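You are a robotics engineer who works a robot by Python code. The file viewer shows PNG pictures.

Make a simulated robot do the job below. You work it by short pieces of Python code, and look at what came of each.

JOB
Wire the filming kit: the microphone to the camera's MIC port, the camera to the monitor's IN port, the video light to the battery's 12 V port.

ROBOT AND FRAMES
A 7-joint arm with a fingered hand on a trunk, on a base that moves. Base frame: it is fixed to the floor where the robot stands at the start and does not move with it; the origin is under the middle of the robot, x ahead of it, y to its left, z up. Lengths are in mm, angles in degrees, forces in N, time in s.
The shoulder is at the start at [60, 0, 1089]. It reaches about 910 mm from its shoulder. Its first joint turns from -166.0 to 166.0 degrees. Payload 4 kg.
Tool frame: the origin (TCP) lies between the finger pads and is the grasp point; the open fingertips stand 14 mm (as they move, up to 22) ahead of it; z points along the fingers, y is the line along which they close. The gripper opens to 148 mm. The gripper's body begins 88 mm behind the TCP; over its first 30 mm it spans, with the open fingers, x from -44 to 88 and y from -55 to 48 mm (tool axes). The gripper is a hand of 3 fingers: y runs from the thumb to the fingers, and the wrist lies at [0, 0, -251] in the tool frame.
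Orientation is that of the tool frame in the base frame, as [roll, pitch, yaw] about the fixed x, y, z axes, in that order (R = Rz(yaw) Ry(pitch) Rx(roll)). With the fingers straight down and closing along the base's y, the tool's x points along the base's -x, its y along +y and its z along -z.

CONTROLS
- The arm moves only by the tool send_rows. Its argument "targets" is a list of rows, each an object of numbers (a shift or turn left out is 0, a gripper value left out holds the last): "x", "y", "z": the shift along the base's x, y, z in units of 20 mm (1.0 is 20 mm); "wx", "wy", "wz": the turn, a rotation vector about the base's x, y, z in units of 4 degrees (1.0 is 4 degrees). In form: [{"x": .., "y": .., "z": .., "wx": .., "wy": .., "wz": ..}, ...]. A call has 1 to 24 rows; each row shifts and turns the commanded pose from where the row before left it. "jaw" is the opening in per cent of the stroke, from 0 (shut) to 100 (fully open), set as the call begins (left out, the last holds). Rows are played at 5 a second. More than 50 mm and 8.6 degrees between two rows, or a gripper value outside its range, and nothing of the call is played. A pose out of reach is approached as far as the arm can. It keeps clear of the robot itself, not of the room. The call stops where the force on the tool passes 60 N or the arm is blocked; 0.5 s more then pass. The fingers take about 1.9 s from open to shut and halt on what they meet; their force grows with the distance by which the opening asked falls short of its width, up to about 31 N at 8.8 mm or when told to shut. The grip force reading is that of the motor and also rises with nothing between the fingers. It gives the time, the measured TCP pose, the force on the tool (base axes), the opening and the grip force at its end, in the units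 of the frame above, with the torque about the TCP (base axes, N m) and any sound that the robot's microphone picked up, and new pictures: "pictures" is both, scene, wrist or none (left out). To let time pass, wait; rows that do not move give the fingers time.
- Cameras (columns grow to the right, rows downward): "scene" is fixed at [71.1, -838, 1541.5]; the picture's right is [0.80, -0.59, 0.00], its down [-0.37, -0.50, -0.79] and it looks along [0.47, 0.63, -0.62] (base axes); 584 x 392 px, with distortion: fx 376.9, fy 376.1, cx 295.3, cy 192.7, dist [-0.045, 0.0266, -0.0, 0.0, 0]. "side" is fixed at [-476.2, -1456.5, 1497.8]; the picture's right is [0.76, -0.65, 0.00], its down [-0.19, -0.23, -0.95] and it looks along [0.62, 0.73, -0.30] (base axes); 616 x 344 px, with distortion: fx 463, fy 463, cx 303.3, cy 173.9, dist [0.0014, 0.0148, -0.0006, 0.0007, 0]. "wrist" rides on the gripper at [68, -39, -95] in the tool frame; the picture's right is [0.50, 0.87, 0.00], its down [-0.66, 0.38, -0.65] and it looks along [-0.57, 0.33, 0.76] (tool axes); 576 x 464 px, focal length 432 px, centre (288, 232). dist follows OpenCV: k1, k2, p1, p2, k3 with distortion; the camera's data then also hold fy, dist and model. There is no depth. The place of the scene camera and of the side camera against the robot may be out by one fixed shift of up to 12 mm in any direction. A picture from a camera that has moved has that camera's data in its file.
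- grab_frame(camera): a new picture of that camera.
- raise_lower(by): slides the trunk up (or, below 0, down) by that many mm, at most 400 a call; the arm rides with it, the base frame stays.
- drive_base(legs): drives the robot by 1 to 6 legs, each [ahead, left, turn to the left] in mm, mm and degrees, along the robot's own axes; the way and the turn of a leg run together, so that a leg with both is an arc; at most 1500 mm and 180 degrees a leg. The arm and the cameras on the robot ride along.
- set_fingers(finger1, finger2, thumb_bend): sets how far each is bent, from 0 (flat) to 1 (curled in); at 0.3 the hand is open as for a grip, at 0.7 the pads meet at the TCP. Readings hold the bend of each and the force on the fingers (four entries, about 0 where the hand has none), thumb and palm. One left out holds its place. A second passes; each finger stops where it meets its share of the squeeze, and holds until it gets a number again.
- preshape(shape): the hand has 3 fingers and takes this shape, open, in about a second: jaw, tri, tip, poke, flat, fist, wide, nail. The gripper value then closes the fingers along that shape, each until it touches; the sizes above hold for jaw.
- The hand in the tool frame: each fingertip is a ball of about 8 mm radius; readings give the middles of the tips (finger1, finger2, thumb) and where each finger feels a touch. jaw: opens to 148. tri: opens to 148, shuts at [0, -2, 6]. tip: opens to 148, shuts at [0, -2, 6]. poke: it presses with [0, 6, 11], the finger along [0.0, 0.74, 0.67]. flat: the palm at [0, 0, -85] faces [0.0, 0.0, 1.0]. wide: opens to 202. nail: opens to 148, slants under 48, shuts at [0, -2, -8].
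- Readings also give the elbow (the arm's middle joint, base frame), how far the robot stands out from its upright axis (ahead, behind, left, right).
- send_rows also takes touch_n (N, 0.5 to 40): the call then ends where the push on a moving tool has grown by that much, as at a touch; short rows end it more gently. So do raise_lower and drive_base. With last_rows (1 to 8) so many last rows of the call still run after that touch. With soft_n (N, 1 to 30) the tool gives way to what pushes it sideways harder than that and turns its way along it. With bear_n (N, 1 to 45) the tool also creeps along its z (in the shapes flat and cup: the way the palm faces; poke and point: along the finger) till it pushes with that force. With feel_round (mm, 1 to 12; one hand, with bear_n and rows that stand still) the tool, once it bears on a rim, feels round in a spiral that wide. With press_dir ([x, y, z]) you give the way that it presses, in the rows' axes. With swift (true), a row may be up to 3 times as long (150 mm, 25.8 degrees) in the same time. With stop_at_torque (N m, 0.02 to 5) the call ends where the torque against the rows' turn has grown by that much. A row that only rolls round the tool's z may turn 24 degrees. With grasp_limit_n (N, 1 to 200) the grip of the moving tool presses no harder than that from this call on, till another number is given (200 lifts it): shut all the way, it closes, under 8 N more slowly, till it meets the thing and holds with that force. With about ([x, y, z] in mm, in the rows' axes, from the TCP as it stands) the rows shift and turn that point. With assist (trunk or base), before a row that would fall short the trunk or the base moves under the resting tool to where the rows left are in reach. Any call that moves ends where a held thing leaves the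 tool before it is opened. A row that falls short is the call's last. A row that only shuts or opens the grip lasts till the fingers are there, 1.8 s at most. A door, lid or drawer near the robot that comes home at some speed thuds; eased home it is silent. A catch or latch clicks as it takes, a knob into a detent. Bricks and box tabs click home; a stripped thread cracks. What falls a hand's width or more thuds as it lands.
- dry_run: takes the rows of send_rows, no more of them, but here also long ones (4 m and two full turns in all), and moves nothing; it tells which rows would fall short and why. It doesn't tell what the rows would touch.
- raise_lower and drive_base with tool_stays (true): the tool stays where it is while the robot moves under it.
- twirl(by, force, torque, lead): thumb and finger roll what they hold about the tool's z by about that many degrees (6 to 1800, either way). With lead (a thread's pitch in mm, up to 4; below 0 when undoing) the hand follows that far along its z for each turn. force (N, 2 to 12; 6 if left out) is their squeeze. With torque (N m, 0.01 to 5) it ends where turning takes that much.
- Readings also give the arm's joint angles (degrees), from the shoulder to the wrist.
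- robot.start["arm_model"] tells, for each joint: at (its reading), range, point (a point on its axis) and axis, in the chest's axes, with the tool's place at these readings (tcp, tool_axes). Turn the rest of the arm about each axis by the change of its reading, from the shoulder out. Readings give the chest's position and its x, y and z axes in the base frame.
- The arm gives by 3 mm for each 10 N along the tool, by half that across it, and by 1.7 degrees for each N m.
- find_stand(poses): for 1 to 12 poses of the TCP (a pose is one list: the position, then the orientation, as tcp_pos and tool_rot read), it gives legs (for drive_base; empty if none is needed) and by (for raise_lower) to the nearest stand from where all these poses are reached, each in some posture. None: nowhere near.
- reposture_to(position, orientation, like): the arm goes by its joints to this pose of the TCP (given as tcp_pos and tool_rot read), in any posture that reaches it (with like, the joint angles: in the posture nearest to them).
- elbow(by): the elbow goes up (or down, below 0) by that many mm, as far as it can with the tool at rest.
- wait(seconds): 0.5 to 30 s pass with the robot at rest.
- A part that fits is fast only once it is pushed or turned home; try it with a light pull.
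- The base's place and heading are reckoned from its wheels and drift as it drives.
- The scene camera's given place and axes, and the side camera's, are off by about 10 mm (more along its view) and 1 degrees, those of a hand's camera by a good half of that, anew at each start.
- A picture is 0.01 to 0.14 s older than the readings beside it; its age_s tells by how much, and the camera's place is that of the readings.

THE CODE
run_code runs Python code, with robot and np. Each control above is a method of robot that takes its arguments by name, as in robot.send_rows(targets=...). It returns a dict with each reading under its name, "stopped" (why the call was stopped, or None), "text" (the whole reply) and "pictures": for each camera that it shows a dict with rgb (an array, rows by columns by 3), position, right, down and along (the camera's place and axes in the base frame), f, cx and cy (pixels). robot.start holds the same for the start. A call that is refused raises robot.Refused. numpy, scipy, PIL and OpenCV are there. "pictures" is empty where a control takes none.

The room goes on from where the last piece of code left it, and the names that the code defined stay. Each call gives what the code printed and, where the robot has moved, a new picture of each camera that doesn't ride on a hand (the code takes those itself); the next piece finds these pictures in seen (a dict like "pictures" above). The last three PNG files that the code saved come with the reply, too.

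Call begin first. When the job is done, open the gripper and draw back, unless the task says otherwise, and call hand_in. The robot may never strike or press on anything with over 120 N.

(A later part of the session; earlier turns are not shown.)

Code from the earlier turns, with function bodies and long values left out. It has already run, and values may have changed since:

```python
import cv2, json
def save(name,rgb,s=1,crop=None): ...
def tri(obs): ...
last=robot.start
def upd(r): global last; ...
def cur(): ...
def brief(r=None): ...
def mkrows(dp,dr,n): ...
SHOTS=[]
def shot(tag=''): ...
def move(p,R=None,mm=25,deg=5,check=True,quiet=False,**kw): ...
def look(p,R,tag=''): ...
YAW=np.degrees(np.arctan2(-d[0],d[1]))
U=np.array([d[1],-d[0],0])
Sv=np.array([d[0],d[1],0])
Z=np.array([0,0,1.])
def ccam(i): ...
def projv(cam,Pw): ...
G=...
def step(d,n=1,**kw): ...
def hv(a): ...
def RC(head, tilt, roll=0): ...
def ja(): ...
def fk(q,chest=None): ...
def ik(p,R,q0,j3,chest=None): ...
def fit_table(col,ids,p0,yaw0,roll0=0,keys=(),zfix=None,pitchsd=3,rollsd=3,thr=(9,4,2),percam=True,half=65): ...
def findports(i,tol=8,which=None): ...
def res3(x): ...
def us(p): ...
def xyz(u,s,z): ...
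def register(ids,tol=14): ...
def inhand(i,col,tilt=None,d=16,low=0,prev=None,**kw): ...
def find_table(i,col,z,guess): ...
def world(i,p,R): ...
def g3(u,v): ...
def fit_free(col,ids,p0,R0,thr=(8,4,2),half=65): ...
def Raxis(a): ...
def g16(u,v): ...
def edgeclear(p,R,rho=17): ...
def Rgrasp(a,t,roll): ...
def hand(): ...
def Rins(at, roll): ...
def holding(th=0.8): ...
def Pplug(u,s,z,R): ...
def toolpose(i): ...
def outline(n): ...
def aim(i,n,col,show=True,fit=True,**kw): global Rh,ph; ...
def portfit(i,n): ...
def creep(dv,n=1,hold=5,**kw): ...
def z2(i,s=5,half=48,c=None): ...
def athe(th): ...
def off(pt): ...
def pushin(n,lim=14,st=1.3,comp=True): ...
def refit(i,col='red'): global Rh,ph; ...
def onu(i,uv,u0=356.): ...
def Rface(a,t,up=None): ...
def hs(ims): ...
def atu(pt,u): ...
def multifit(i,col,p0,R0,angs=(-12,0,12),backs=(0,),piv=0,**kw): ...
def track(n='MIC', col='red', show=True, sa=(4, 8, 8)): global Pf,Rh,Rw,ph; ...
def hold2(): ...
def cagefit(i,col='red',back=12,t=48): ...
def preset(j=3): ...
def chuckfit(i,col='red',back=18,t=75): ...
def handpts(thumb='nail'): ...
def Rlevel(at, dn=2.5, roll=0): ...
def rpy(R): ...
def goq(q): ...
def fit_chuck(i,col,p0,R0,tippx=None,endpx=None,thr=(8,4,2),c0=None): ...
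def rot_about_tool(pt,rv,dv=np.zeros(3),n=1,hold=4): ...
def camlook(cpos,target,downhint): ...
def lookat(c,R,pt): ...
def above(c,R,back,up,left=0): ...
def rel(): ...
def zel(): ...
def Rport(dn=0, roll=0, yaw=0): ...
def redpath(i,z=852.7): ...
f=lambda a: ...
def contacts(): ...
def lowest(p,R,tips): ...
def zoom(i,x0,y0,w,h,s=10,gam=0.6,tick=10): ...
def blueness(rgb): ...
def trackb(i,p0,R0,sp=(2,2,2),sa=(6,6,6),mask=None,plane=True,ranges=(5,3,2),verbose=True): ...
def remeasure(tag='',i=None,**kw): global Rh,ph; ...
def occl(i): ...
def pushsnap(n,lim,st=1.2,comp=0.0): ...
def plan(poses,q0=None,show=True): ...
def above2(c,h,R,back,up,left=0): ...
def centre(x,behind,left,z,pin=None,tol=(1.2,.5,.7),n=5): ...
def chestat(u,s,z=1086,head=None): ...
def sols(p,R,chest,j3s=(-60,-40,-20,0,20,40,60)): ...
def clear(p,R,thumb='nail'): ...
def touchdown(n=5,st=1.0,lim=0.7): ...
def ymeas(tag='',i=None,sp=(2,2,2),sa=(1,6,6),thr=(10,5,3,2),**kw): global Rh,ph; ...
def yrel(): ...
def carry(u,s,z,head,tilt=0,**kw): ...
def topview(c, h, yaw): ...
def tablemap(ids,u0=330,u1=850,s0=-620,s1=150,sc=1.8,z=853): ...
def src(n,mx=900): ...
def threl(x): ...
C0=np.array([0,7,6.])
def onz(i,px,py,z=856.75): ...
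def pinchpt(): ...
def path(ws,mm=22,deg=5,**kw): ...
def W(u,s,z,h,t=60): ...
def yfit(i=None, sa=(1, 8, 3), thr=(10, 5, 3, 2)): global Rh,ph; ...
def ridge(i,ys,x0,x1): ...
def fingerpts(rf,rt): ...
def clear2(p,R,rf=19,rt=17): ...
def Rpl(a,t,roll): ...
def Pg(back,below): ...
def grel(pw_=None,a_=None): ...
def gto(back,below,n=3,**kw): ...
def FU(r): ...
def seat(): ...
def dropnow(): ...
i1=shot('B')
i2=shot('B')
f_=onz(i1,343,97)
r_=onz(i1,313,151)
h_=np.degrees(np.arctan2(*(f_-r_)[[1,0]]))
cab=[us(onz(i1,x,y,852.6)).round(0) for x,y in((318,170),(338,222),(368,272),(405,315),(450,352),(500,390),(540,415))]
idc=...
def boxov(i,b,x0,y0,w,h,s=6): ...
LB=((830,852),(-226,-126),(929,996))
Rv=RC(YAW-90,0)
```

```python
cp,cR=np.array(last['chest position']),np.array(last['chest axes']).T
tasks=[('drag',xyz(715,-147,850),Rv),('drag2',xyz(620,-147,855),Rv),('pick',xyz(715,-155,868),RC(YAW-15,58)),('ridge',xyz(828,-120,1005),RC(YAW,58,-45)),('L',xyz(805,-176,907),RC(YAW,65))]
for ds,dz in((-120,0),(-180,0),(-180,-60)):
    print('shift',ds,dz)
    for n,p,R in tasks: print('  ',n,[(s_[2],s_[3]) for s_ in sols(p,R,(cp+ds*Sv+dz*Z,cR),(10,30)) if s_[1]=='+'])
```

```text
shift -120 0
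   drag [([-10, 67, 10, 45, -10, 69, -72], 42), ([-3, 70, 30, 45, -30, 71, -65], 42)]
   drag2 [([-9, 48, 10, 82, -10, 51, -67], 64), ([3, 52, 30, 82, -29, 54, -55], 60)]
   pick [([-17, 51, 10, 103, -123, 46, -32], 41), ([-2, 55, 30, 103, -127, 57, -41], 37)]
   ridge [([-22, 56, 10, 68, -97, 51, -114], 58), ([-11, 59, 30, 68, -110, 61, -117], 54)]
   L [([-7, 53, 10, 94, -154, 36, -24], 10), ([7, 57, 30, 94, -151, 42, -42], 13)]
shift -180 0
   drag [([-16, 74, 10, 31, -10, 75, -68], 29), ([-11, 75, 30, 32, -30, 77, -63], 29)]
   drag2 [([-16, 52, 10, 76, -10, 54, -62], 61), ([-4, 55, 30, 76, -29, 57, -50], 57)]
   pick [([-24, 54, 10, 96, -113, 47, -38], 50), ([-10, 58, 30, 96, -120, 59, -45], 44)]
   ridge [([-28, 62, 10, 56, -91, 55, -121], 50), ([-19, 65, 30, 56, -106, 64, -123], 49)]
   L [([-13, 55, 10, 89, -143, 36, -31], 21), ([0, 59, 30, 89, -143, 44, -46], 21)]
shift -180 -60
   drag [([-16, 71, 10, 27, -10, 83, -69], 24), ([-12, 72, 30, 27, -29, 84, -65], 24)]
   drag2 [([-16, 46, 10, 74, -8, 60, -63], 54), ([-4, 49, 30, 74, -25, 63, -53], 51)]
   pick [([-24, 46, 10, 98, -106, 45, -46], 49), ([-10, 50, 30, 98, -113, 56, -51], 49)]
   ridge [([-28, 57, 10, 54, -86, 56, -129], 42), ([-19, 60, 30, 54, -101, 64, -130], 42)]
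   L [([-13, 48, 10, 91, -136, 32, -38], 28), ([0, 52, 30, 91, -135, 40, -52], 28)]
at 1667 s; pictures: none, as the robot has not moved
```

```python
upd(robot.send_rows(targets=[{}]*3,jaw=25))
move(xyz(560,-110,1140),RC(YAW-45,35),mm=25,touch_n=5); ja()
r=upd(robot.drive_base(legs=[[0,-135,0]])); print(last['robot x, y, heading'],us(np.r_[last['robot x, y, heading'][:2],0]),last['stopped'])
r=upd(robot.raise_lower(by=-40)); brief(); ja()
ch=(np.array(last['chest position']),np.array(last['chest axes']).T)
ss=sols(xyz(560,-230,1090),RC(YAW-70,10),ch,(0,)); print(ss)
q1=np.array([s_[2] for s_ in ss if s_[1]=='+'][0],float); q1,e=ik(xyz(560,-230,1090),RC(YAW-70,10),q1,0)
q0=np.array(last['joint angles'])
for f in np.linspace(0,1,7):
    pm,Rm,_=fk(q0+(q1-q0)*f); print(us(pm).round(0),clear(pm,Rm,'jaw'))
```

```text
t 1674.9 p [496.1, -281.0, 1140.8] rot [-144.9, 0.4, -153.2] F [-0.6, -0.3, 0.4] T [-0.02, 0.0, 0.0] w 35.8 g 0.1 stop None
J [-85.4, 54.2, -104.9, 100.6, -142.8, -63.4, 26.5] elbow [ 148.67   84.04 1291.17]
[-66.2, -310.5, -17.6] [  35.73 -312.31   -0.13] None
t 1677.6 p [454.0, -408.6, 1102.0] rot [-145.0, 0.4, -153.3] F [0.0, 0.0, 0.7] T [-0.01, 0.04, -0.04] w 35.8 g 0.0 stop None
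J [-85.3, 54.3, -104.7, 100.8, -142.5, -63.2, 26.4] elbow [ 153.2   -49.66 1252.57]
[(0, '+', [-15, 19, 0, 81, -10, 80, -92], 35)]
[ 561. -244. 1101.] face 999 -, table 229 f0 tip, wall 554 wrist, screwdriver 235 f1 tip
[ 687. -198. 1077.] face 999 -, table 199 f0 tip, wall 578 wrist, screwdriver 183 f0 tip
[ 768. -198. 1104.] face 999 -, table 216 f0 kn, wall 587 f1 kn, screwdriver 194 f0 kn
[ 793. -257. 1130.] face 999 -, table 231 f0 kn, wall 601 wrist, screwdriver 201 f0 kn
[ 756. -316. 1114.] face 999 -, table 223 f0 kn, wall 603 wrist, screwdriver 193 f0 kn
[ 672. -309. 1081.] face 999 -, table 202 f0 tip, wall 602 wrist, screwdriver 177 f0 tip
[ 560. -230. 1090.] face 999 -, table 222 f0 tip, wall 600 wrist, screwdriver 230 f1 tip
at 1678 s; pictures: scene, side
```

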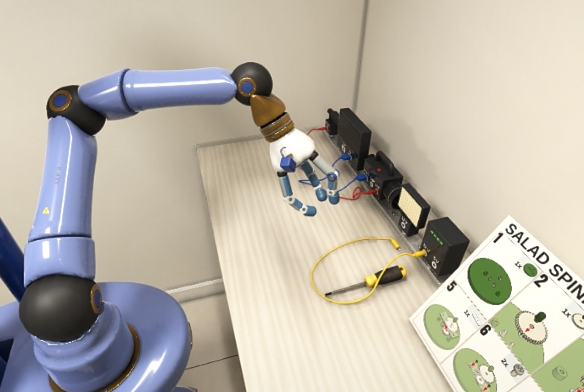

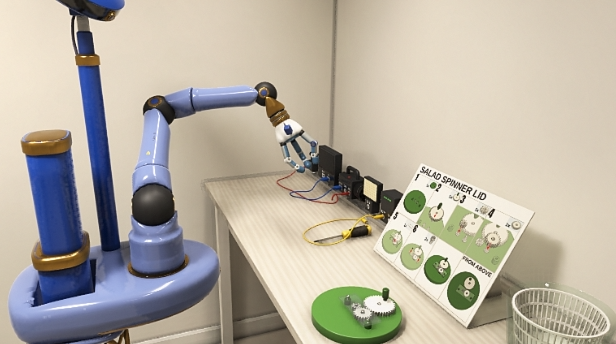

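```python
QS=[np.array(q,float) for q in ([-45,18,-45,112,-140,-45,30],[-20,2,-5,118,-110,-18,10],[-15,0,0,115,-50,25,-50])]+[q1]
qa=q0; ok=True
for qb in QS:
    for f in(.25,.5,.75,1):
        pm,Rm,_=fk(qa+(qb-qa)*f); w=us(pm); ok&=(w[0]<730 and w[2]>1030); print(w.round(0),end=' ')
    print(); qa=qb
if ok:
    for q in QS: goq(q)
```

```text
[ 569. -266. 1026.] [ 565. -260.  977.] [ 560. -234.  961.] [ 556. -201.  977.] 
[ 574. -165. 1002.] [ 587. -137. 1035.] [ 595. -117. 1074.] [ 596. -103. 1112.] 
[ 630. -136. 1139.] [ 646. -180. 1150.] [ 642. -224. 1145.] [ 620. -256. 1125.] 
[ 621. -275. 1116.] [ 609. -276. 1104.] [ 587. -260. 1093.] [ 560. -230. 1090.]
at 1678 s; pictures: none, as the robot has not moved
```

```python
QS[0]=np.array([-55,18,-58,106,-135,-35,25.])
qa=q0; ok=True
for qb in QS:
    for f in(.25,.5,.75,1):
        pm,Rm,_=fk(qa+(qb-qa)*f); w=us(pm); ok&=(w[0]<730 and w[2]>1000); print(w.round(0),end=' ')
    print(); qa=qb
if ok:
    for q in QS: goq(q)
```

```text
[ 588. -257. 1056.] [ 607. -253. 1031.] [ 624. -239. 1031.] [ 639. -221. 1058.] 
[ 634. -187. 1057.] [ 626. -156. 1069.] [ 614. -128. 1090.] [ 596. -103. 1112.] 
[ 630. -136. 1139.] [ 646. -180. 1150.] [ 642. -224. 1145.] [ 620. -256. 1125.] 
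[ 621. -275. 1116.] [ 609. -276. 1104.] [ 587. -260. 1093.] [ 560. -230. 1090.] 
t 1679.3 p [535.3, -410.4, 1058.0] rot [-166.4, 34.1, -156.3] F [-0.2, -0.6, 0.1] T [0.01, 0.0, 0.02] w 36.1 g 0.0 stop None
J [-56.2, 18.4, -59.7, 105.6, -134.8, -35.9, 25.0] elbow [ 191.61 -228.47 1362.67]
t 1681.1 p [531.5, -282.3, 1109.9] rot [178.6, 55.5, -164.0] F [-0.5, -0.2, -0.4] T [0.02, -0.01, -0.02] w 36.1 g 0.1 stop None
J [-28.5, 1.9, -13.3, 118.2, -109.1, -17.9, 9.5] elbow [ 141.12 -298.4  1379.67]
t 1682.8 p [507.7, -436.4, 1121.6] rot [-154.0, 45.6, -172.8] F [-0.2, 0.1, -0.1] T [-0.03, -0.02, -0.02] w 36.1 g 0.0 stop None
J [-26.8, -0.2, -11.7, 115.3, -50.2, 24.7, -49.8] elbow [ 127.49 -309.48 1382.27]
t 1684.5 p [457.7, -392.5, 1087.6] rot [-170.0, 0.0, -178.3] F [0.0, -0.1, 0.2] T [0.01, -0.01, -0.01] w 36.1 g 0.1 stop None
J [-16.0, 18.6, -0.6, 81.3, -9.9, 79.7, -92.2] elbow [ 233.02 -277.65 1357.77]
at 1684 s; pictures: scene, side
```

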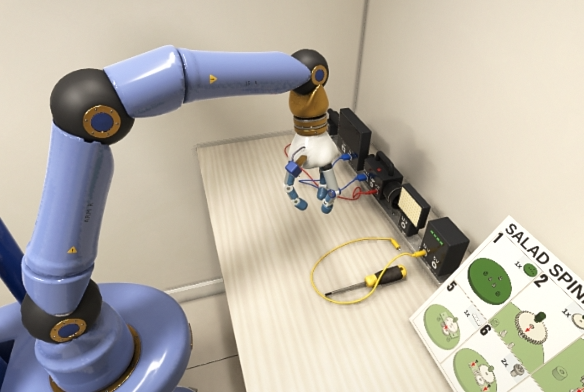

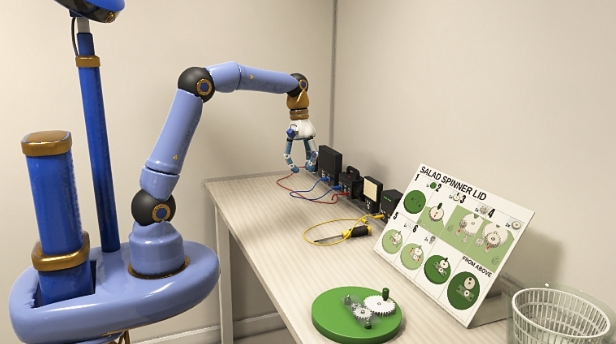

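```python
Rv=RC(YAW-90,0)
ids=[look(xyz(680,-190,1010),Rv,'drag'),look(xyz(705,-130,960),Rv,'drag')]
upd(robot.preshape(shape='nail')); upd(robot.send_rows(targets=[{}]*3,jaw=22))
ids.append(look(xyz(712,-150,895),Rv,'drag'))
for i in ids: print(i,[(n,d.round(1)) for n,c,a_,d in findports(i,16)])
save('a.png',hs([SHOTS[i]['cam']['rgb'] for i in ids[1:]]))
```

```text
t 1686.1 p [584.1, -394.1, 1009.4] rot [-179.8, -0.1, 162.2] F [-0.2, -1.1, -0.9] T [-0.02, -0.03, 0.01] w 36.1 g 0.1 stop None
434 [-12.0, 47.3, -0.8, 47.0, 0.5, 85.8, -78.5] [-67.9, -313.3, 1046.7]
t 1688.4 p [626.0, -346.7, 960.8] rot [179.7, -0.1, 161.7] F [-0.7, -0.3, -0.3] T [-0.02, 0.01, 0.0] w 36.1 g 0.0 stop None
435 [-16.3, 61.0, -0.2, 29.6, 0.5, 89.4, -73.2] [-67.9, -313.2, 1046.7]
t 1693.7 p [626.8, -366.6, 894.5] rot [179.9, 0.2, 161.8] F [0.0, 0.1, 0.7] T [0.02, 0.01, 0.03] w 32.0 g 0.1 stop None
436 [-14.7, 61.7, -0.1, 39.7, 0.1, 78.3, -74.8] [-67.9, -313.3, 1046.7]
434 [('L', array([2.6, 1.5])), ('EAR', array([2.1, 1.3]))]
435 [('EAR', array([ 2.3, -0.2]))]
436 [('L', array([ 2.5, -1.6]))]
at 1694 s; pictures: scene, side, a.png
```

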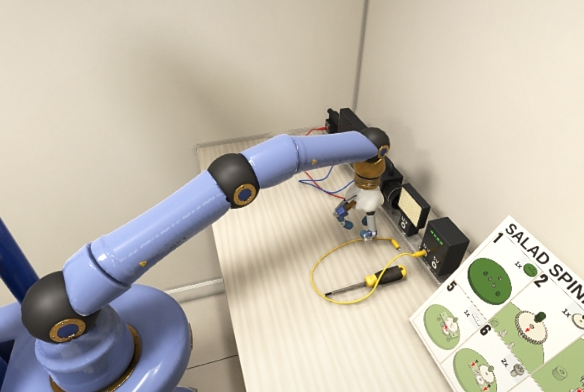

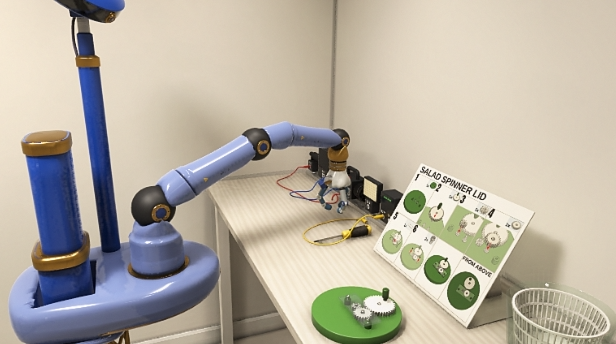

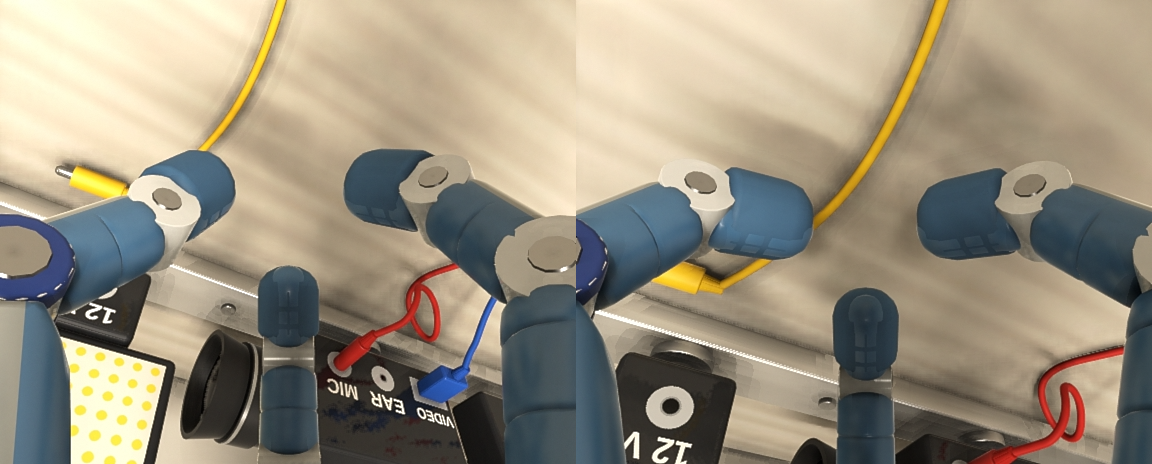

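```python
register(ids,16)
i=ids[2]; c=[us(onz(i,x,y,852.2)) for x,y in ridge(i,range(10,225,20),235,400)]; c=np.array(c); print(c.round(1)[:,:2].tolist())
sc_=np.polyfit(c[:,0],c[:,1],2); s_c=np.polyval(sc_,712); sl=np.degrees(np.arctan(np.polyval(np.polyder(sc_),712))); print(s_c,sl)
Rv=RC(YAW-90+sl,0); pinC=np.array([0,-2.8,-8])
upd(robot.send_rows(targets=[{}]*3,jaw=18))
move(xyz(712,s_c,868)-Rv@pinC,Rv,mm=8,touch_n=3); p,R=cur(); print(us(p+R@pinC))
step(xyz(712,s_c,855.5)-(p+R@pinC),8,touch_n=1.5)
upd(robot.send_rows(targets=[{}]*4,bear_n=3)); hand(); p,R=cur(); print(us(p+R@pinC))
i=shot('cable'); im0=zoom(i,170,120,240,200,s=2.4,gam=.8,tick=50)
upd(robot.send_rows(targets=[{}]*8,jaw=0,grasp_limit_n=5,bear_n=3)); brief(); hand()
i=shot('cable'); save('a.png',hs([im0,zoom(i,170,120,240,200,s=2.4,gam=.8,tick=50)]))
```

```text
4 obs; O [-3.39 -1.25  0.1 ] yaw -18.08 VID moved [-0.15  1.37 -0.04] rms 0.19
4 obs; O [-3.39 -1.29  0.07] yaw -18.08 VID moved [ 0.01  0.   -0.02] rms 0.19
[[659.8, -158.1], [665.1, -156.7], [670.9, -155.5], [677.0, -154.2], [683.7, -153.1], [690.9, -152.0], [698.8, -151.4], [707.2, -150.6], [716.6, -150.5], [727.1, -151.0], [739.1, -152.7]]
-150.67158492069984 0.27646018213980245
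t 1697.3 p [628.2, -363.4, 861.3] rot [-179.8, -0.3, 162.3] F [0.5, 0.5, 0.0] T [-0.03, -0.03, -0.01] w 25.9 g 0.0 stop None
[ 712.83 -151.04  869.24]
t 1699.5 p [627.4, -362.7, 850.1] rot [-180.0, 0.0, 162.2] F [0.7, -0.2, 0.6] T [-0.01, 0.02, 0.0] w 26.7 g 0.0 stop stopped in row 8: the force on the tool changed by as much as was asked; the commanded pose now lies on the row's line, as far along as the tool got
tips [[18.0, 10.5, -9.2], [-18.4, 11.4, -8.0], [-0.6, -21.0, -7.9]] ff [0.0, 2.3, 0.0, 0.1, 0.7, 0.0] touch [None, [-15.8, 9.9, -0.8], [-0.4, -21.6, -1.3]]
[ 711.4  -150.37  856.53]
t 1702.2 p [627.6, -362.8, 850.3] rot [-179.8, -0.1, 162.2] F [-0.5, -0.4, 2.9] T [0.03, 0.03, -0.01] w 0.1 g 4.7 stop None
tips [[7.3, 4.4, -7.1], [-6.8, 3.7, -7.9], [0.2, -9.2, -7.2]] ff [1.5, 0.7, 0.0, 0.0, 1.1, 0.0] touch [[6.3, 3.4, 1.0], [-6.9, 4.5, 1.1], [-1.5, -4.7, 1.7]]
at 1702 s; pictures: scene, side, a.png
```

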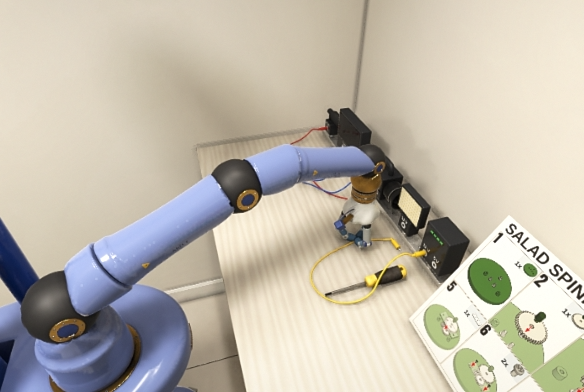

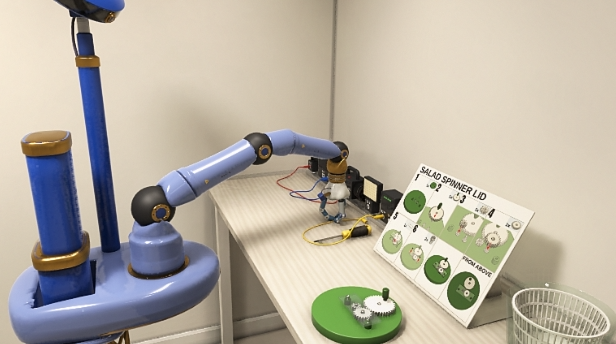

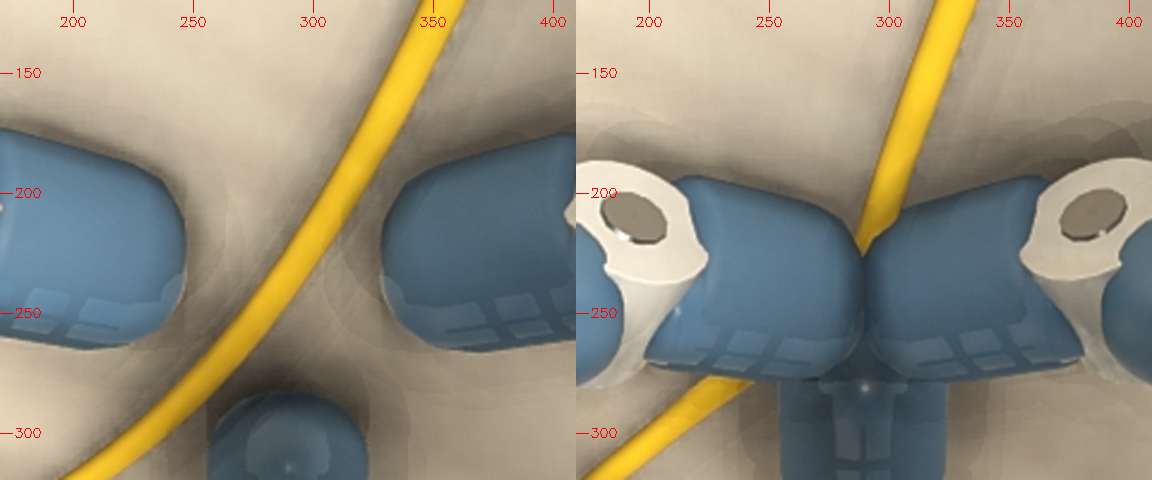

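```python
upd(robot.send_rows(targets=mkrows(-45*U+1*Sv,np.zeros(3),12)+[{}],bear_n=1.5)); brief(); hand()
i=shot('cable'); save('a.png',SHOTS[i]['cam']['rgb'],2)
```

```text
t 1705.0 p [586.6, -347.9, 850.2] rot [-179.9, -0.1, 162.2] F [-0.1, -0.1, 0.0] T [-0.01, 0.02, 0.01] w 0.1 g 5.3 stop None
tips [[7.3, 4.4, -7.1], [-6.4, 5.0, -7.2], [0.1, -7.9, -6.5]] ff [0.5, 0.4, 0.1, 0.1, 0.0, 0.0] touch [[6.9, 5.0, 1.2], [-7.2, 3.8, 0.9], None]
at 1705 s; pictures: scene, side, a.png
```

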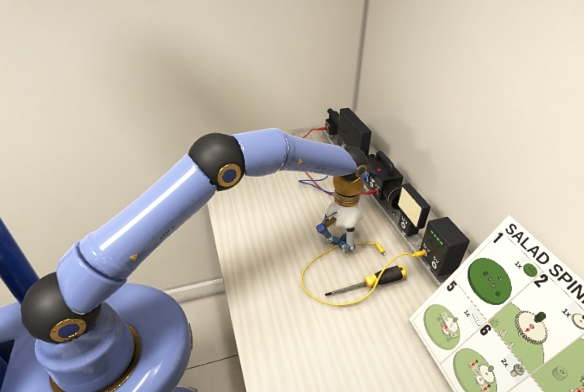

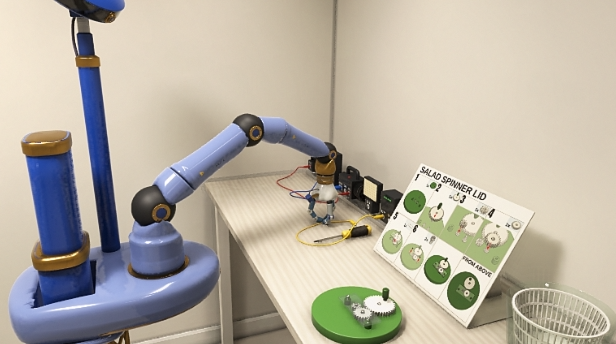

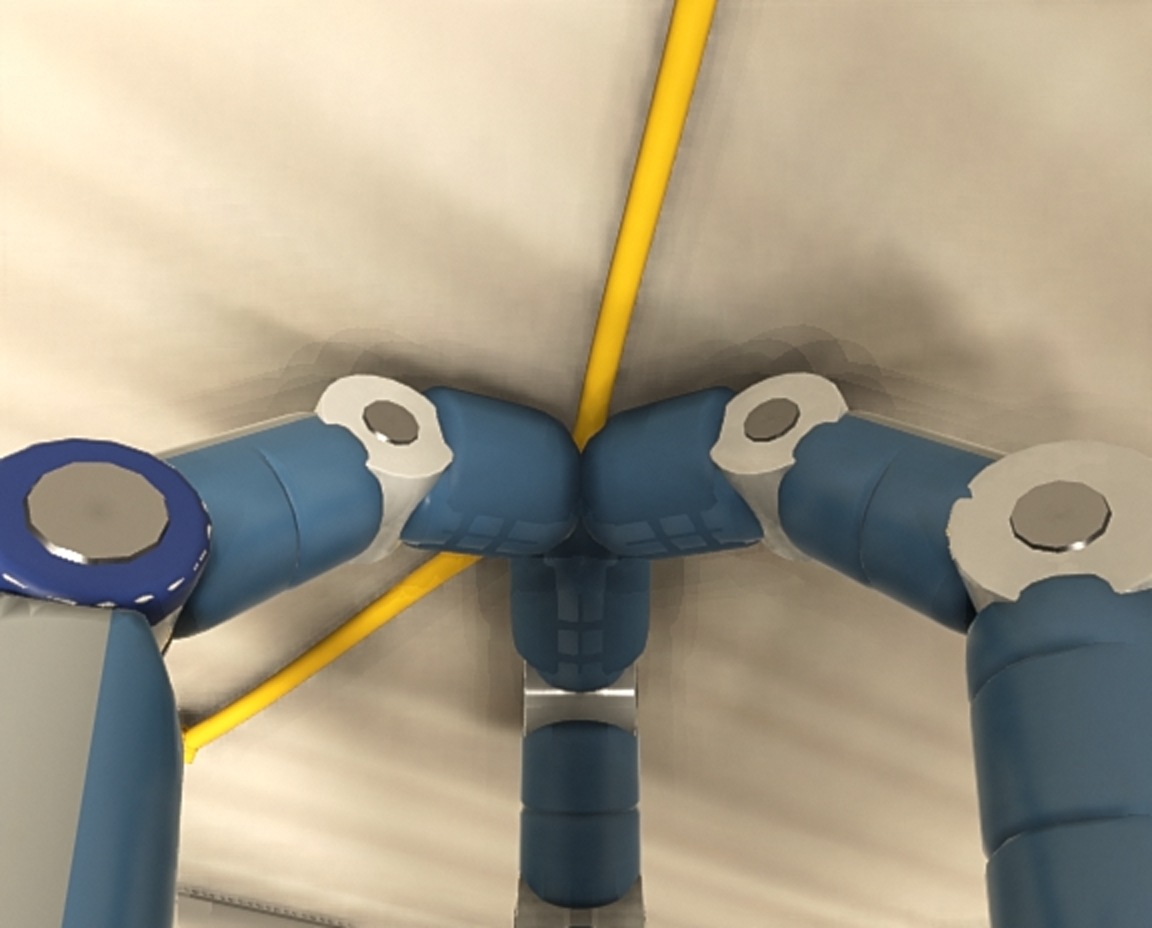

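```python
upd(robot.send_rows(targets=mkrows(-15*U+60*Sv,np.array([0,0,-22.]),16)+[{}],bear_n=1.5)); brief(); hand(); ja()
i=shot('cable'); save('a.png',SHOTS[i]['cam']['rgb'],1.5)
sc=robot.grab_frame(camera='scene')['pictures']['scene']['rgb']; save('b.png',sc,4,crop=(260,160,460,320))
```

```text
t 1708.7 p [590.6, -285.7, 851.5] rot [-179.6, 0.0, 140.4] F [1.2, 0.6, 1.0] T [-0.01, -0.03, 0.0] w 0.1 g 5.1 stop None
tips [[7.3, 4.4, -7.1], [-6.4, 5.0, -7.2], [0.1, -7.9, -6.5]] ff [0.6, 0.4, 0.1, 0.0, 0.0, 0.1] touch [[7.6, 4.3, 0.9], [-7.4, 5.8, 1.3], None]
J [-24.0, 55.0, -3.8, 60.8, 3.2, 64.4, -47.6] elbow [ 366.86 -196.48 1208.33]
at 1709 s; pictures: scene, side, a.png, b.png
```

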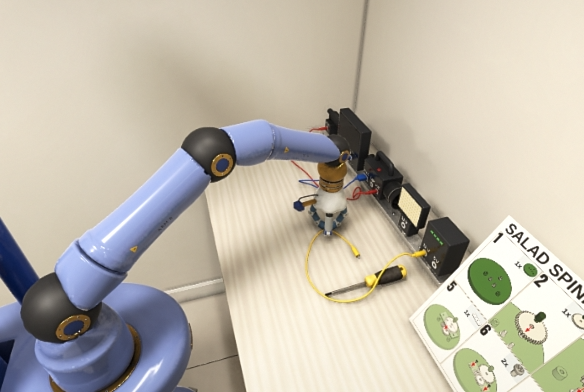

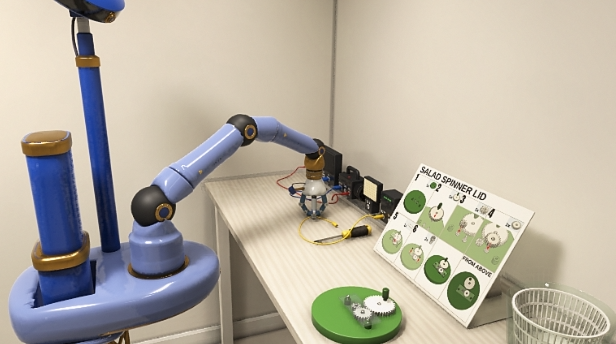

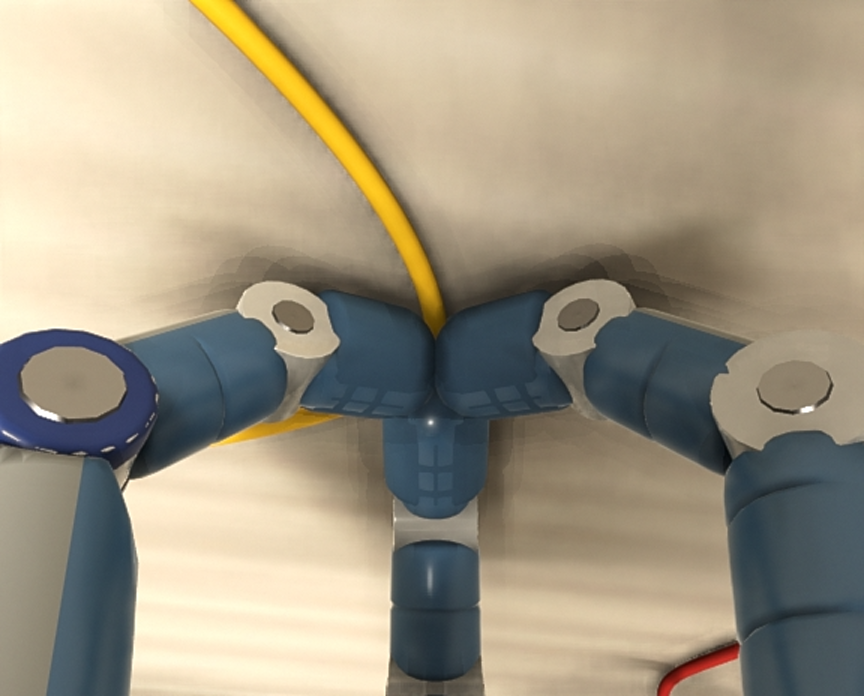

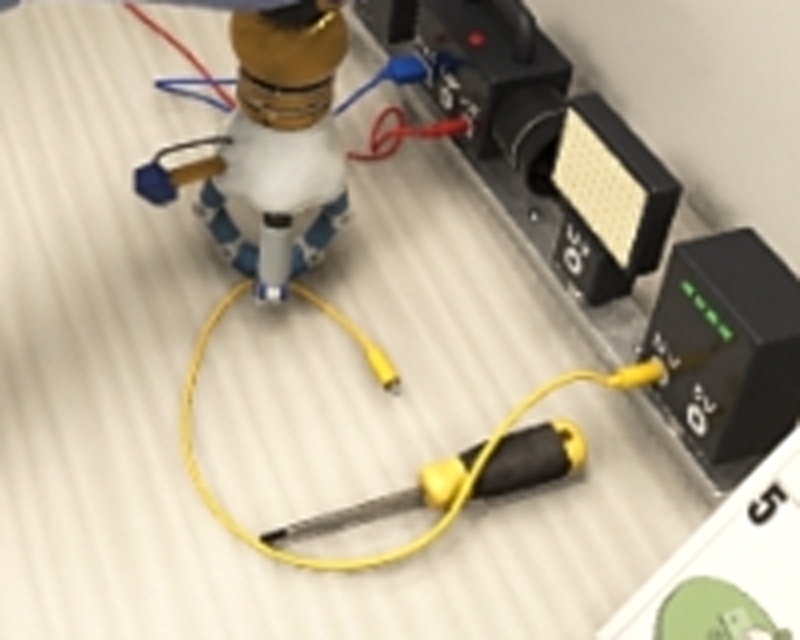

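```python
upd(robot.send_rows(targets=[{}]*5,jaw=12,grasp_limit_n=200)); upd(robot.wait(seconds=1))
upd(robot.send_rows(targets=[{}]*4,jaw=22)); step(Z*30,4); 
if last['stopped']: step(Z*20,3)
upd(robot.preshape(shape='jaw')); upd(robot.send_rows(targets=[{}]*3,jaw=40))
ids=[look(xyz(660,-170,960),RC(YAW-70,15),'B'),look(xyz(670,-190,950),RC(YAW-50,35),'B')]
save('a.png',hs([SHOTS[i]['cam']['rgb'] for i in ids]))
sc=robot.grab_frame(camera='scene')['pictures']['scene']['rgb']; save('b.png',sc,4,crop=(260,160,460,320))
```

```text
t 1715.7 p [590.0, -285.4, 879.6] rot [-179.6, 0.0, 140.3] F [0.0, -0.2, -0.1] T [0.02, 0.03, -0.02] w 32.1 g 0.2 stop None
t 1721.3 p [572.3, -367.5, 960.2] rot [-165.2, -0.2, -178.2] F [-0.6, -1.0, 0.2] T [-0.03, 0.01, -0.02] w 58.5 g 0.0 stop None
441 [-21.5, 44.5, -1.9, 62.2, -14.0, 74.2, -85.4] [-67.9, -313.2, 1046.7]
t 1723.4 p [572.4, -389.8, 949.5] rot [-145.1, 0.1, -158.2] F [0.2, 0.7, -0.5] T [-0.01, 0.0, -0.02] w 58.5 g 0.0 stop None
442 [-31.1, 38.7, -8.2, 81.7, -35.1, 55.8, -85.2] [-68.0, -313.2, 1046.7]
at 1724 s; pictures: scene, side, a.png, b.png
```

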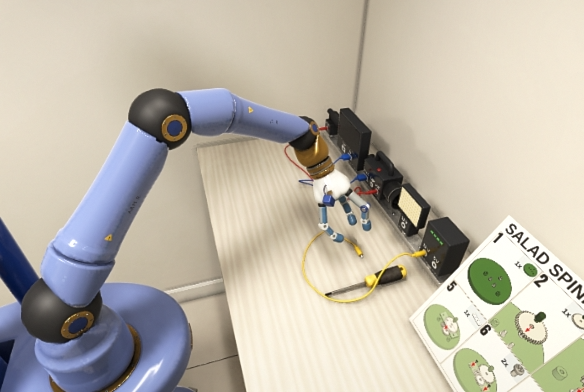

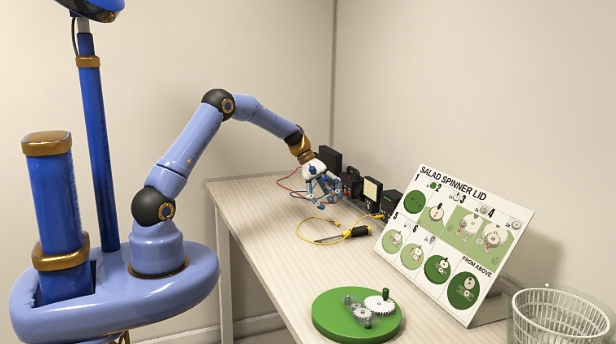

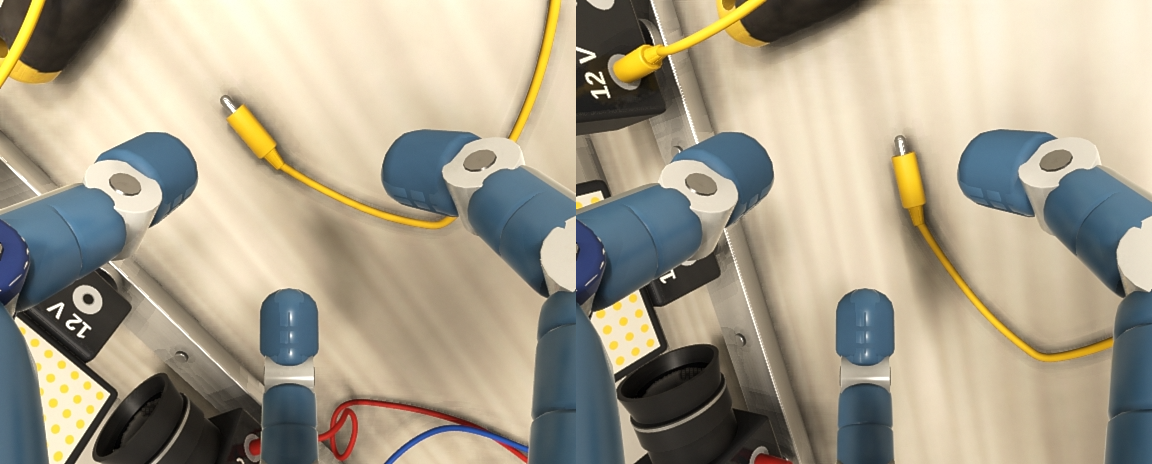

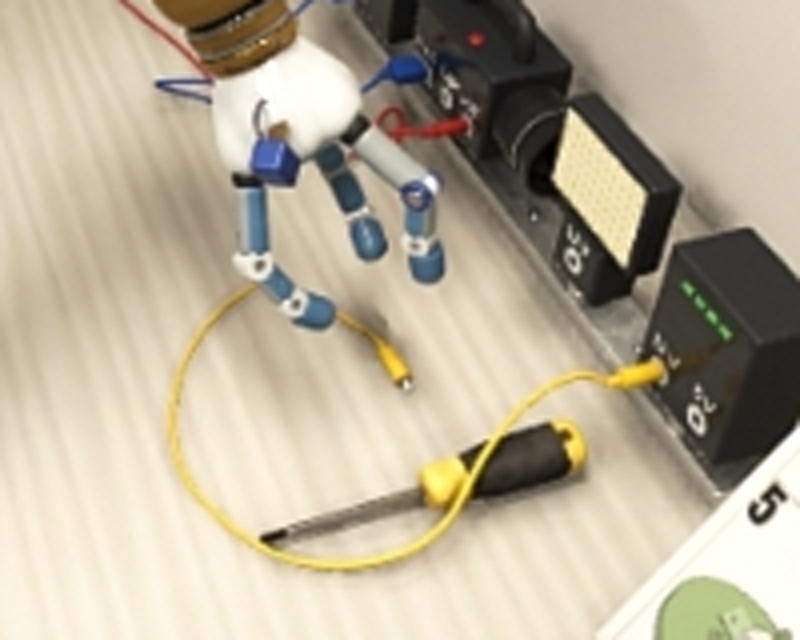

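```python
i1,i2=ids
f_=onz(i2,328,157); r_=onz(i2,342,222); h_=np.degrees(np.arctan2(*(f_-r_)[[1,0]])); print(us(f_),h_)
xB,ims=fit_table('yel',[i1,i2],f_,h_,0,zfix=856.3,pitchsd=1,thr=(10,5,2))
print([us(onz(i2,x,y,852.6)).round(0).tolist() for x,y in((347,232),(375,275),(420,322),(465,355),(500,354),(535,345))])
hd=xB[3]; R=RC(hd,59); pk=xB[:3]-hv(hd)*20-R@C0
qs=plan([(pk+Z*70,R,-8),(pk,R,-8)],show=False); print([q.round(0) for q in qs],[np.linalg.norm(fk(q)[0]-p_).round(1) for q,p_ in zip(qs,(pk+Z*70,pk))],clear2(pk,R))
print(sols(pk,R,None,(-30,-10,10)))
save('a.png',hs(ims))
```

```text
[ 697.99 -202.37  856.68] -107.67637325126239
yel p [ 598.07 -411.44  855.98] us [ 699.03 -203.29  855.9 ] ypr [-106.97   -0.36   -0.75] {} med 0.35 n 263
[[698.0, -162.0, 853.0], [688.0, -138.0, 853.0], [668.0, -112.0, 853.0], [649.0, -95.0, 853.0], [633.0, -97.0, 853.0], [618.0, -103.0, 853.0]]
[array([-31.,  82.,  -8.,  13., -46., 109., -70.]), array([-31.,  88.,  -8.,  13., -44., 105., -65.])] [np.float64(18.7), np.float64(19.4)] face 71.4 f1 p, table -6 f0 d, handle 64.4 f2 d
[]
at 1724 s; pictures: a.png
```

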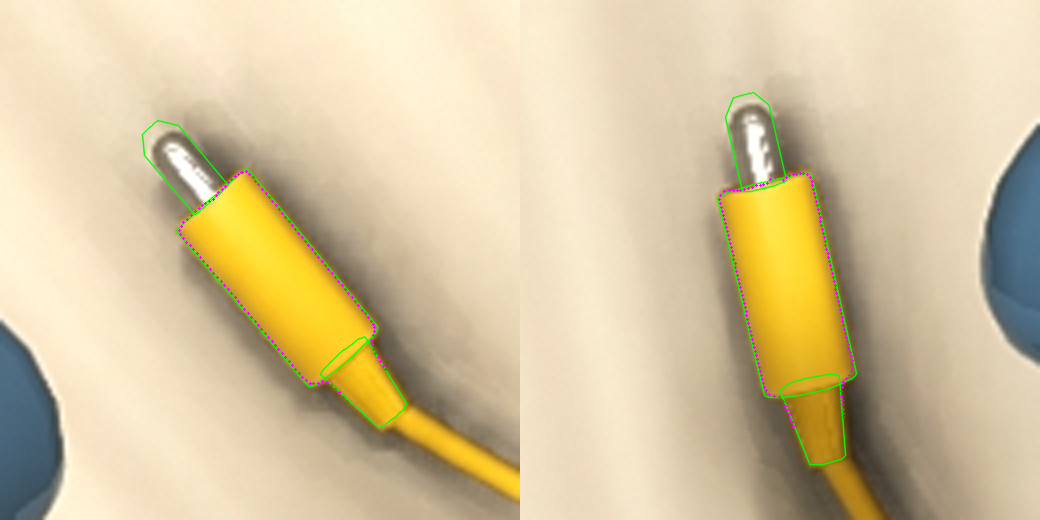

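```python
G['yel']['pl']=10.4
cp,cR=np.array(last['chest position']),np.array(last['chest axes']).T
tasks=[('pick',pk,R),('lift',xyz(720,-150,980),RC(YAW-50,58,-15)),('ridge',xyz(828,-120,1005),RC(YAW,58,-45)),('L',xyz(805,-176,907),RC(YAW,65,-15))]
for du,ds in((15,70),(15,110)):
    print('shift',du,ds)
    for n,p_,R_ in tasks: print('  ',n,[(s_[2],s_[3]) for s_ in sols(p_,R_,(cp+du*U+ds*Sv,cR),(-10,10,30)) if s_[1]=='+'])
```

```text
shift 15 70
   pick [([-28, 77, -10, 37, -43, 95, -59], 20), ([-22, 77, 10, 37, -61, 100, -56], 15)]
   lift [([-35, 49, -10, 72, -57, 70, -83], 45), ([-23, 49, 10, 72, -70, 78, -79], 37), ([-12, 52, 30, 72, -83, 87, -77], 27)]
   ridge [([-29, 46, -10, 80, -90, 39, -111], 61), ([-17, 46, 10, 80, -100, 48, -112], 60), ([-5, 49, 30, 80, -109, 57, -115], 54)]
   L [([-19, 46, -10, 100, -152, 32, -26], 11), ([-4, 46, 10, 100, -147, 38, -43], 17), ([11, 50, 30, 100, -145, 44, -58], 18)]
shift 15 110
   pick [([-26, 72, -10, 48, -44, 88, -57], 26), ([-18, 72, 10, 48, -62, 94, -52], 20), ([-10, 74, 30, 48, -79, 102, -50], 13)]
   lift [([-32, 46, -10, 78, -59, 66, -82], 49), ([-19, 46, 10, 78, -72, 74, -78], 40), ([-7, 49, 30, 78, -84, 84, -76], 31)]
   ridge [([-26, 44, -10, 84, -96, 36, -106], 62), ([-13, 44, 10, 84, -104, 45, -109], 60), ([0, 47, 30, 84, -112, 54, -113], 51)]
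   L [([1, 45, 10, 102, -154, 37, -39], 9), ([16, 49, 30, 102, -150, 42, -56], 13)]
at 1724 s; pictures: none, as the robot has not moved
```

```python
move(xyz(640,-210,1000),RC(YAW-50,40),mm=20)
r=upd(robot.drive_base(legs=[[15,75,0]])); print(last['robot x, y, heading'],us(np.r_[last['robot x, y, heading'][:2],0]),last['stopped'])
upd(robot.send_rows(targets=[{}]*3,jaw=20))
qs=plan([(xyz(720,-130,1010),RC(YAW-20,55,-25),10)],show=False); goq(qs[0])
Rr=RC(YAW,58,-45); nR=(Sv+Z)/np.sqrt(2); wR=(Sv-Z)/np.sqrt(2)
ids=[shot('ridge'),look(xyz(770,-110,1015),Rr,'ridge'),look(xyz(800,-105,1020),Rr,'ridge')]
for i in ids: print(i,[(n,d.round(1)) for n,c,a_,d in findports(i,16)])
save('a.png',hs([SHOTS[i]['cam']['rgb'] for i in ids[:2]])); save('b.png',SHOTS[ids[2]]['cam']['rgb'],2)
```

```text
t 1725.2 p [541.4, -399.8, 999.5] rot [-139.6, 0.1, -157.5] F [-0.4, 0.3, -0.5] T [0.0, 0.0, -0.06] w 58.5 g 0.1 stop None
[-32.1, -247.1, -17.6] [  48.98 -242.59   -0.07] None
t 1729.4 p [640.5, -349.6, 1010.7] rot [-125.0, -25.3, -127.9] F [0.3, 1.5, -0.4] T [0.0, 0.03, 0.02] w 30.4 g 0.1 stop None
J [-22.1, 34.0, 8.4, 93.0, -79.3, 56.6, -94.1] elbow [ 309.7  -153.49 1304.53]
t 1731.1 p [694.0, -342.7, 1013.0] rot [-121.8, -44.8, -108.3] F [-0.9, -0.5, -0.1] T [0.02, 0.01, 0.0] w 30.4 g 0.1 stop None
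444 [-23.5, 37.2, 4.2, 93.6, -99.4, 48.4, -103.6] [-30.9, -246.8, 1046.4]
t 1732.3 p [726.4, -350.3, 1021.0] rot [-122.2, -45.2, -107.8] F [-0.7, 0.2, 0.1] T [0.02, -0.01, 0.01] w 30.4 g 0.0 stop None
445 [-21.2, 41.0, 6.0, 85.5, -97.2, 47.7, -110.3] [-30.9, -246.8, 1047.3]
443 [('L', array([ 0. , -1.6])), ('EAR', array([ 0.1, -1.3]))]
444 [('EAR', array([1.2, 1. ]))]
445 [('EAR', array([-0. , -2.9]))]
at 1733 s; pictures: scene, side, a.png, b.png
```

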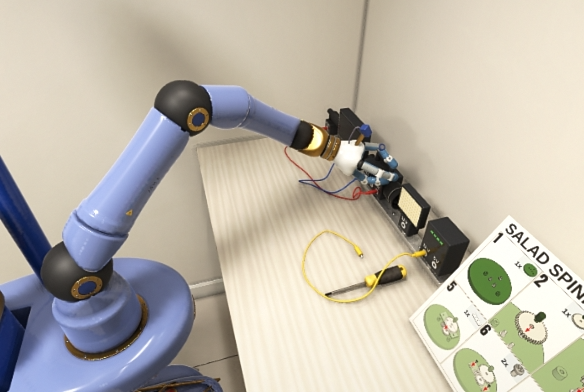

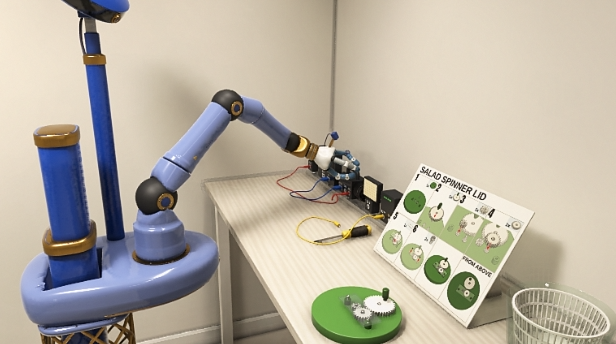

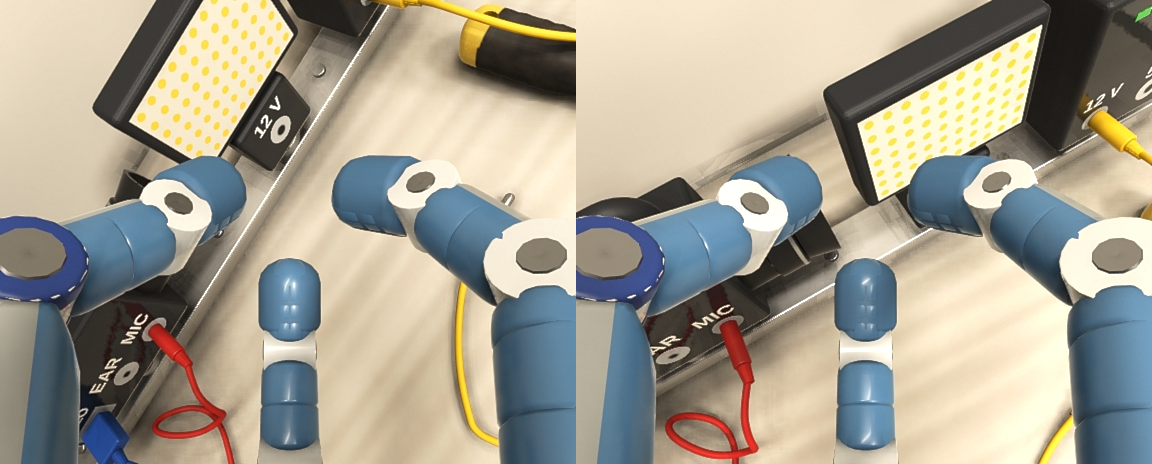

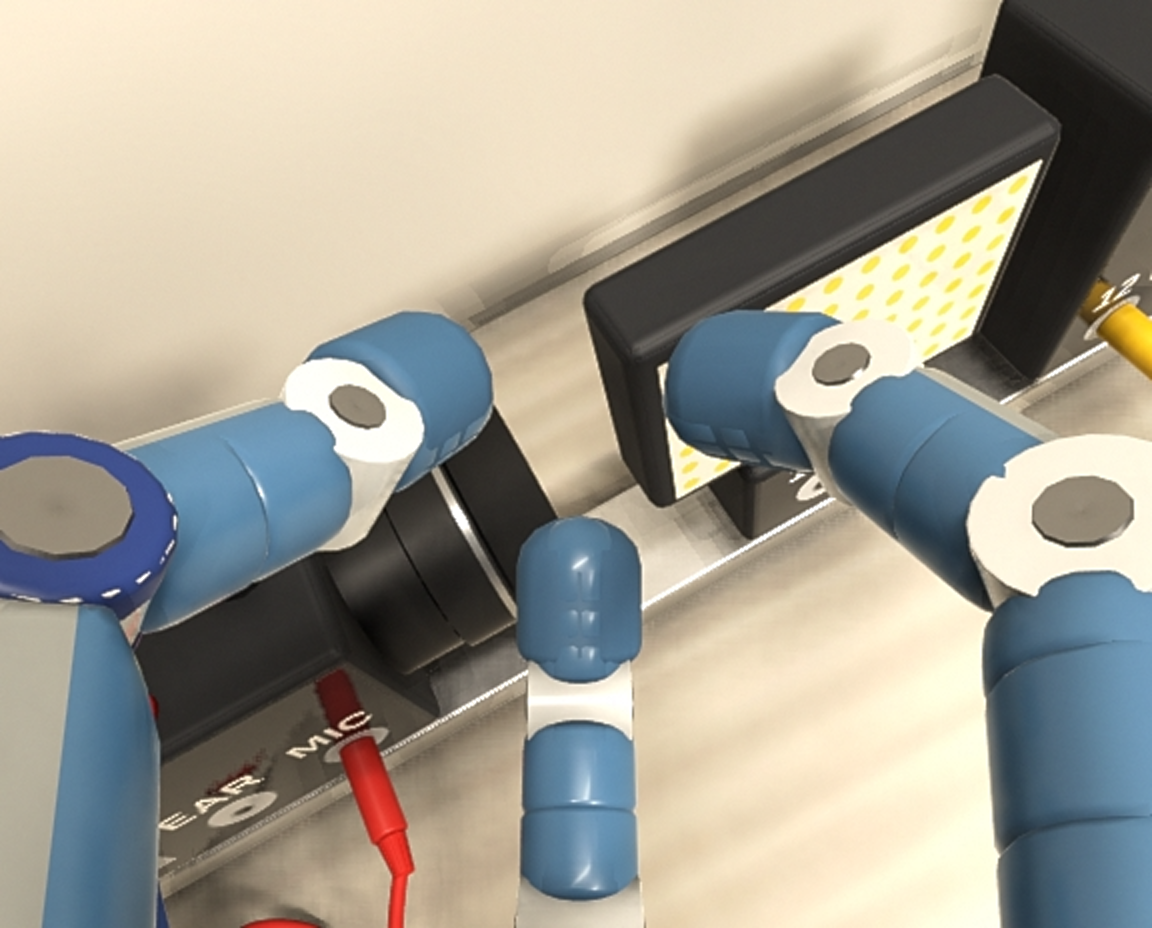

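```python
register(ids,10)
t=tri([(ccam(443),130,121),(ccam(444),281,122),(ccam(445),329.5,182.5)]); print('white TL',us(t[0]),t[1])
EDGE=xyz(838,-127.7,996.9)
upd(robot.send_rows(targets=[{}]*3,jaw=8)); hand()
def erel():
    p,R_=cur(); print('  u,w,n:',*['(%.1f %.1f %.1f)'%(us(p+R_@np.array(t))[0],(p+R_@np.array(t)-EDGE)@wR,(p+R_@np.array(t)-EDGE)@nR) for t in last['fingertips']])
    for c in last.get('touch') or []:
        if c: print('   touch',us(p+R_@np.array(c)).round(1))
move(EDGE+nR*20-U*2-Rr@pinchpt(),Rr,mm=6,touch_n=2); move(EDGE+nR*8-U*2-Rr@pinchpt(),Rr,mm=3,touch_n=1.5); erel()
for k in range(8):
    r=creep(-nR*1.3,1,2); erel()
    if max(last['finger forces'])>0.7: break
i=shot('ridge'); save('a.png',boxov(i,((829,849),(-226,-127.7),(929,996.9)),190,110,220,180,s=4))
```

```text
4 obs; O [-3.59 -2.74  0.14] yaw -18.02 VID moved [ 0.02 -0.64  0.06] rms 0.23
4 obs; O [-3.6  -2.75  0.18] yaw -18.02 VID moved [-0.01 -0.01  0.04] rms 0.23
white TL [ 831.07 -132.66  989.7 ] [[0.6, 0.5], [0.0, -1.9], [-0.3, 1.2]]
tips [[9.9, 6.1, 5.3], [-12.4, 7.0, 5.3], [-0.5, -12.7, 4.7]] ff [0.1, 0.1, 0.0, 0.1, 0.0, 0.0] touch None
t 1736.1 p [755.4, -364.8, 1018.0] rot [-122.1, -44.7, -108.0] F [0.3, -0.2, 0.9] T [0.01, 0.02, -0.01] w 12.4 g 0.1 stop None
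t 1737.2 p [754.7, -370.7, 1008.1] rot [-122.2, -45.2, -107.7] F [0.1, -0.5, 0.1] T [0.04, -0.03, 0.0] w 12.4 g 0.2 stop None
  u,w,n: (837.2 -11.1 8.0) (835.7 13.3 7.7) (847.5 1.3 24.0)
F(u,s,z) [-0.16  0.   -0.11] ff [0.0, 0.1, 0.0, 0.1, 0.1, 0.0]  
  u,w,n: (837.6 -11.3 7.1) (836.1 13.1 6.8) (848.0 1.1 23.1)
F(u,s,z) [ 0.36 -0.29 -0.37] ff [0.0, 0.0, 0.0, 0.0, 0.1, 0.0]  
  u,w,n: (837.2 -11.4 5.7) (835.7 13.0 5.4) (847.5 1.0 21.7)
F(u,s,z) [ 0.46 -0.43  0.24] ff [0.0, 0.0, 0.0, 0.0, 0.0, 0.0]  
  u,w,n: (836.2 -11.4 5.3) (834.7 13.0 5.0) (846.5 1.0 21.3)
F(u,s,z) [-0.1  -0.03  0.03] ff [0.0, 0.0, 0.0, 0.0, 0.1, 0.1]  
  u,w,n: (837.3 -10.9 3.0) (835.8 13.5 2.7) (847.7 1.5 19.0)
F(u,s,z) [ 0.12 -0.37 -0.48] ff [0.0, 0.0, 0.0, 0.0, 0.1, 0.0]  
  u,w,n: (836.7 -11.4 3.5) (835.2 13.0 3.2) (847.0 1.0 19.5)
F(u,s,z) [-0.07  0.21 -0.05] ff [0.0, 0.4, 0.0, 0.0, 0.0, 0.0]  
  u,w,n: (837.6 -12.0 1.5) (836.1 12.4 1.2) (847.9 0.5 17.5)
   touch [ 842.7 -125.8  985.7]
F(u,s,z) [-0.15  1.38  1.25] ff [0.9, 1.6, 0.0, 0.0, 0.1, 0.0]  
  u,w,n: (837.0 -11.3 1.3) (836.3 13.4 1.7) (847.8 0.9 18.8)
   touch [ 842.1 -138.6  998.3]
   touch [ 842.2 -125.8  986.1]
at 1742 s; pictures: scene, side, a.png
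```

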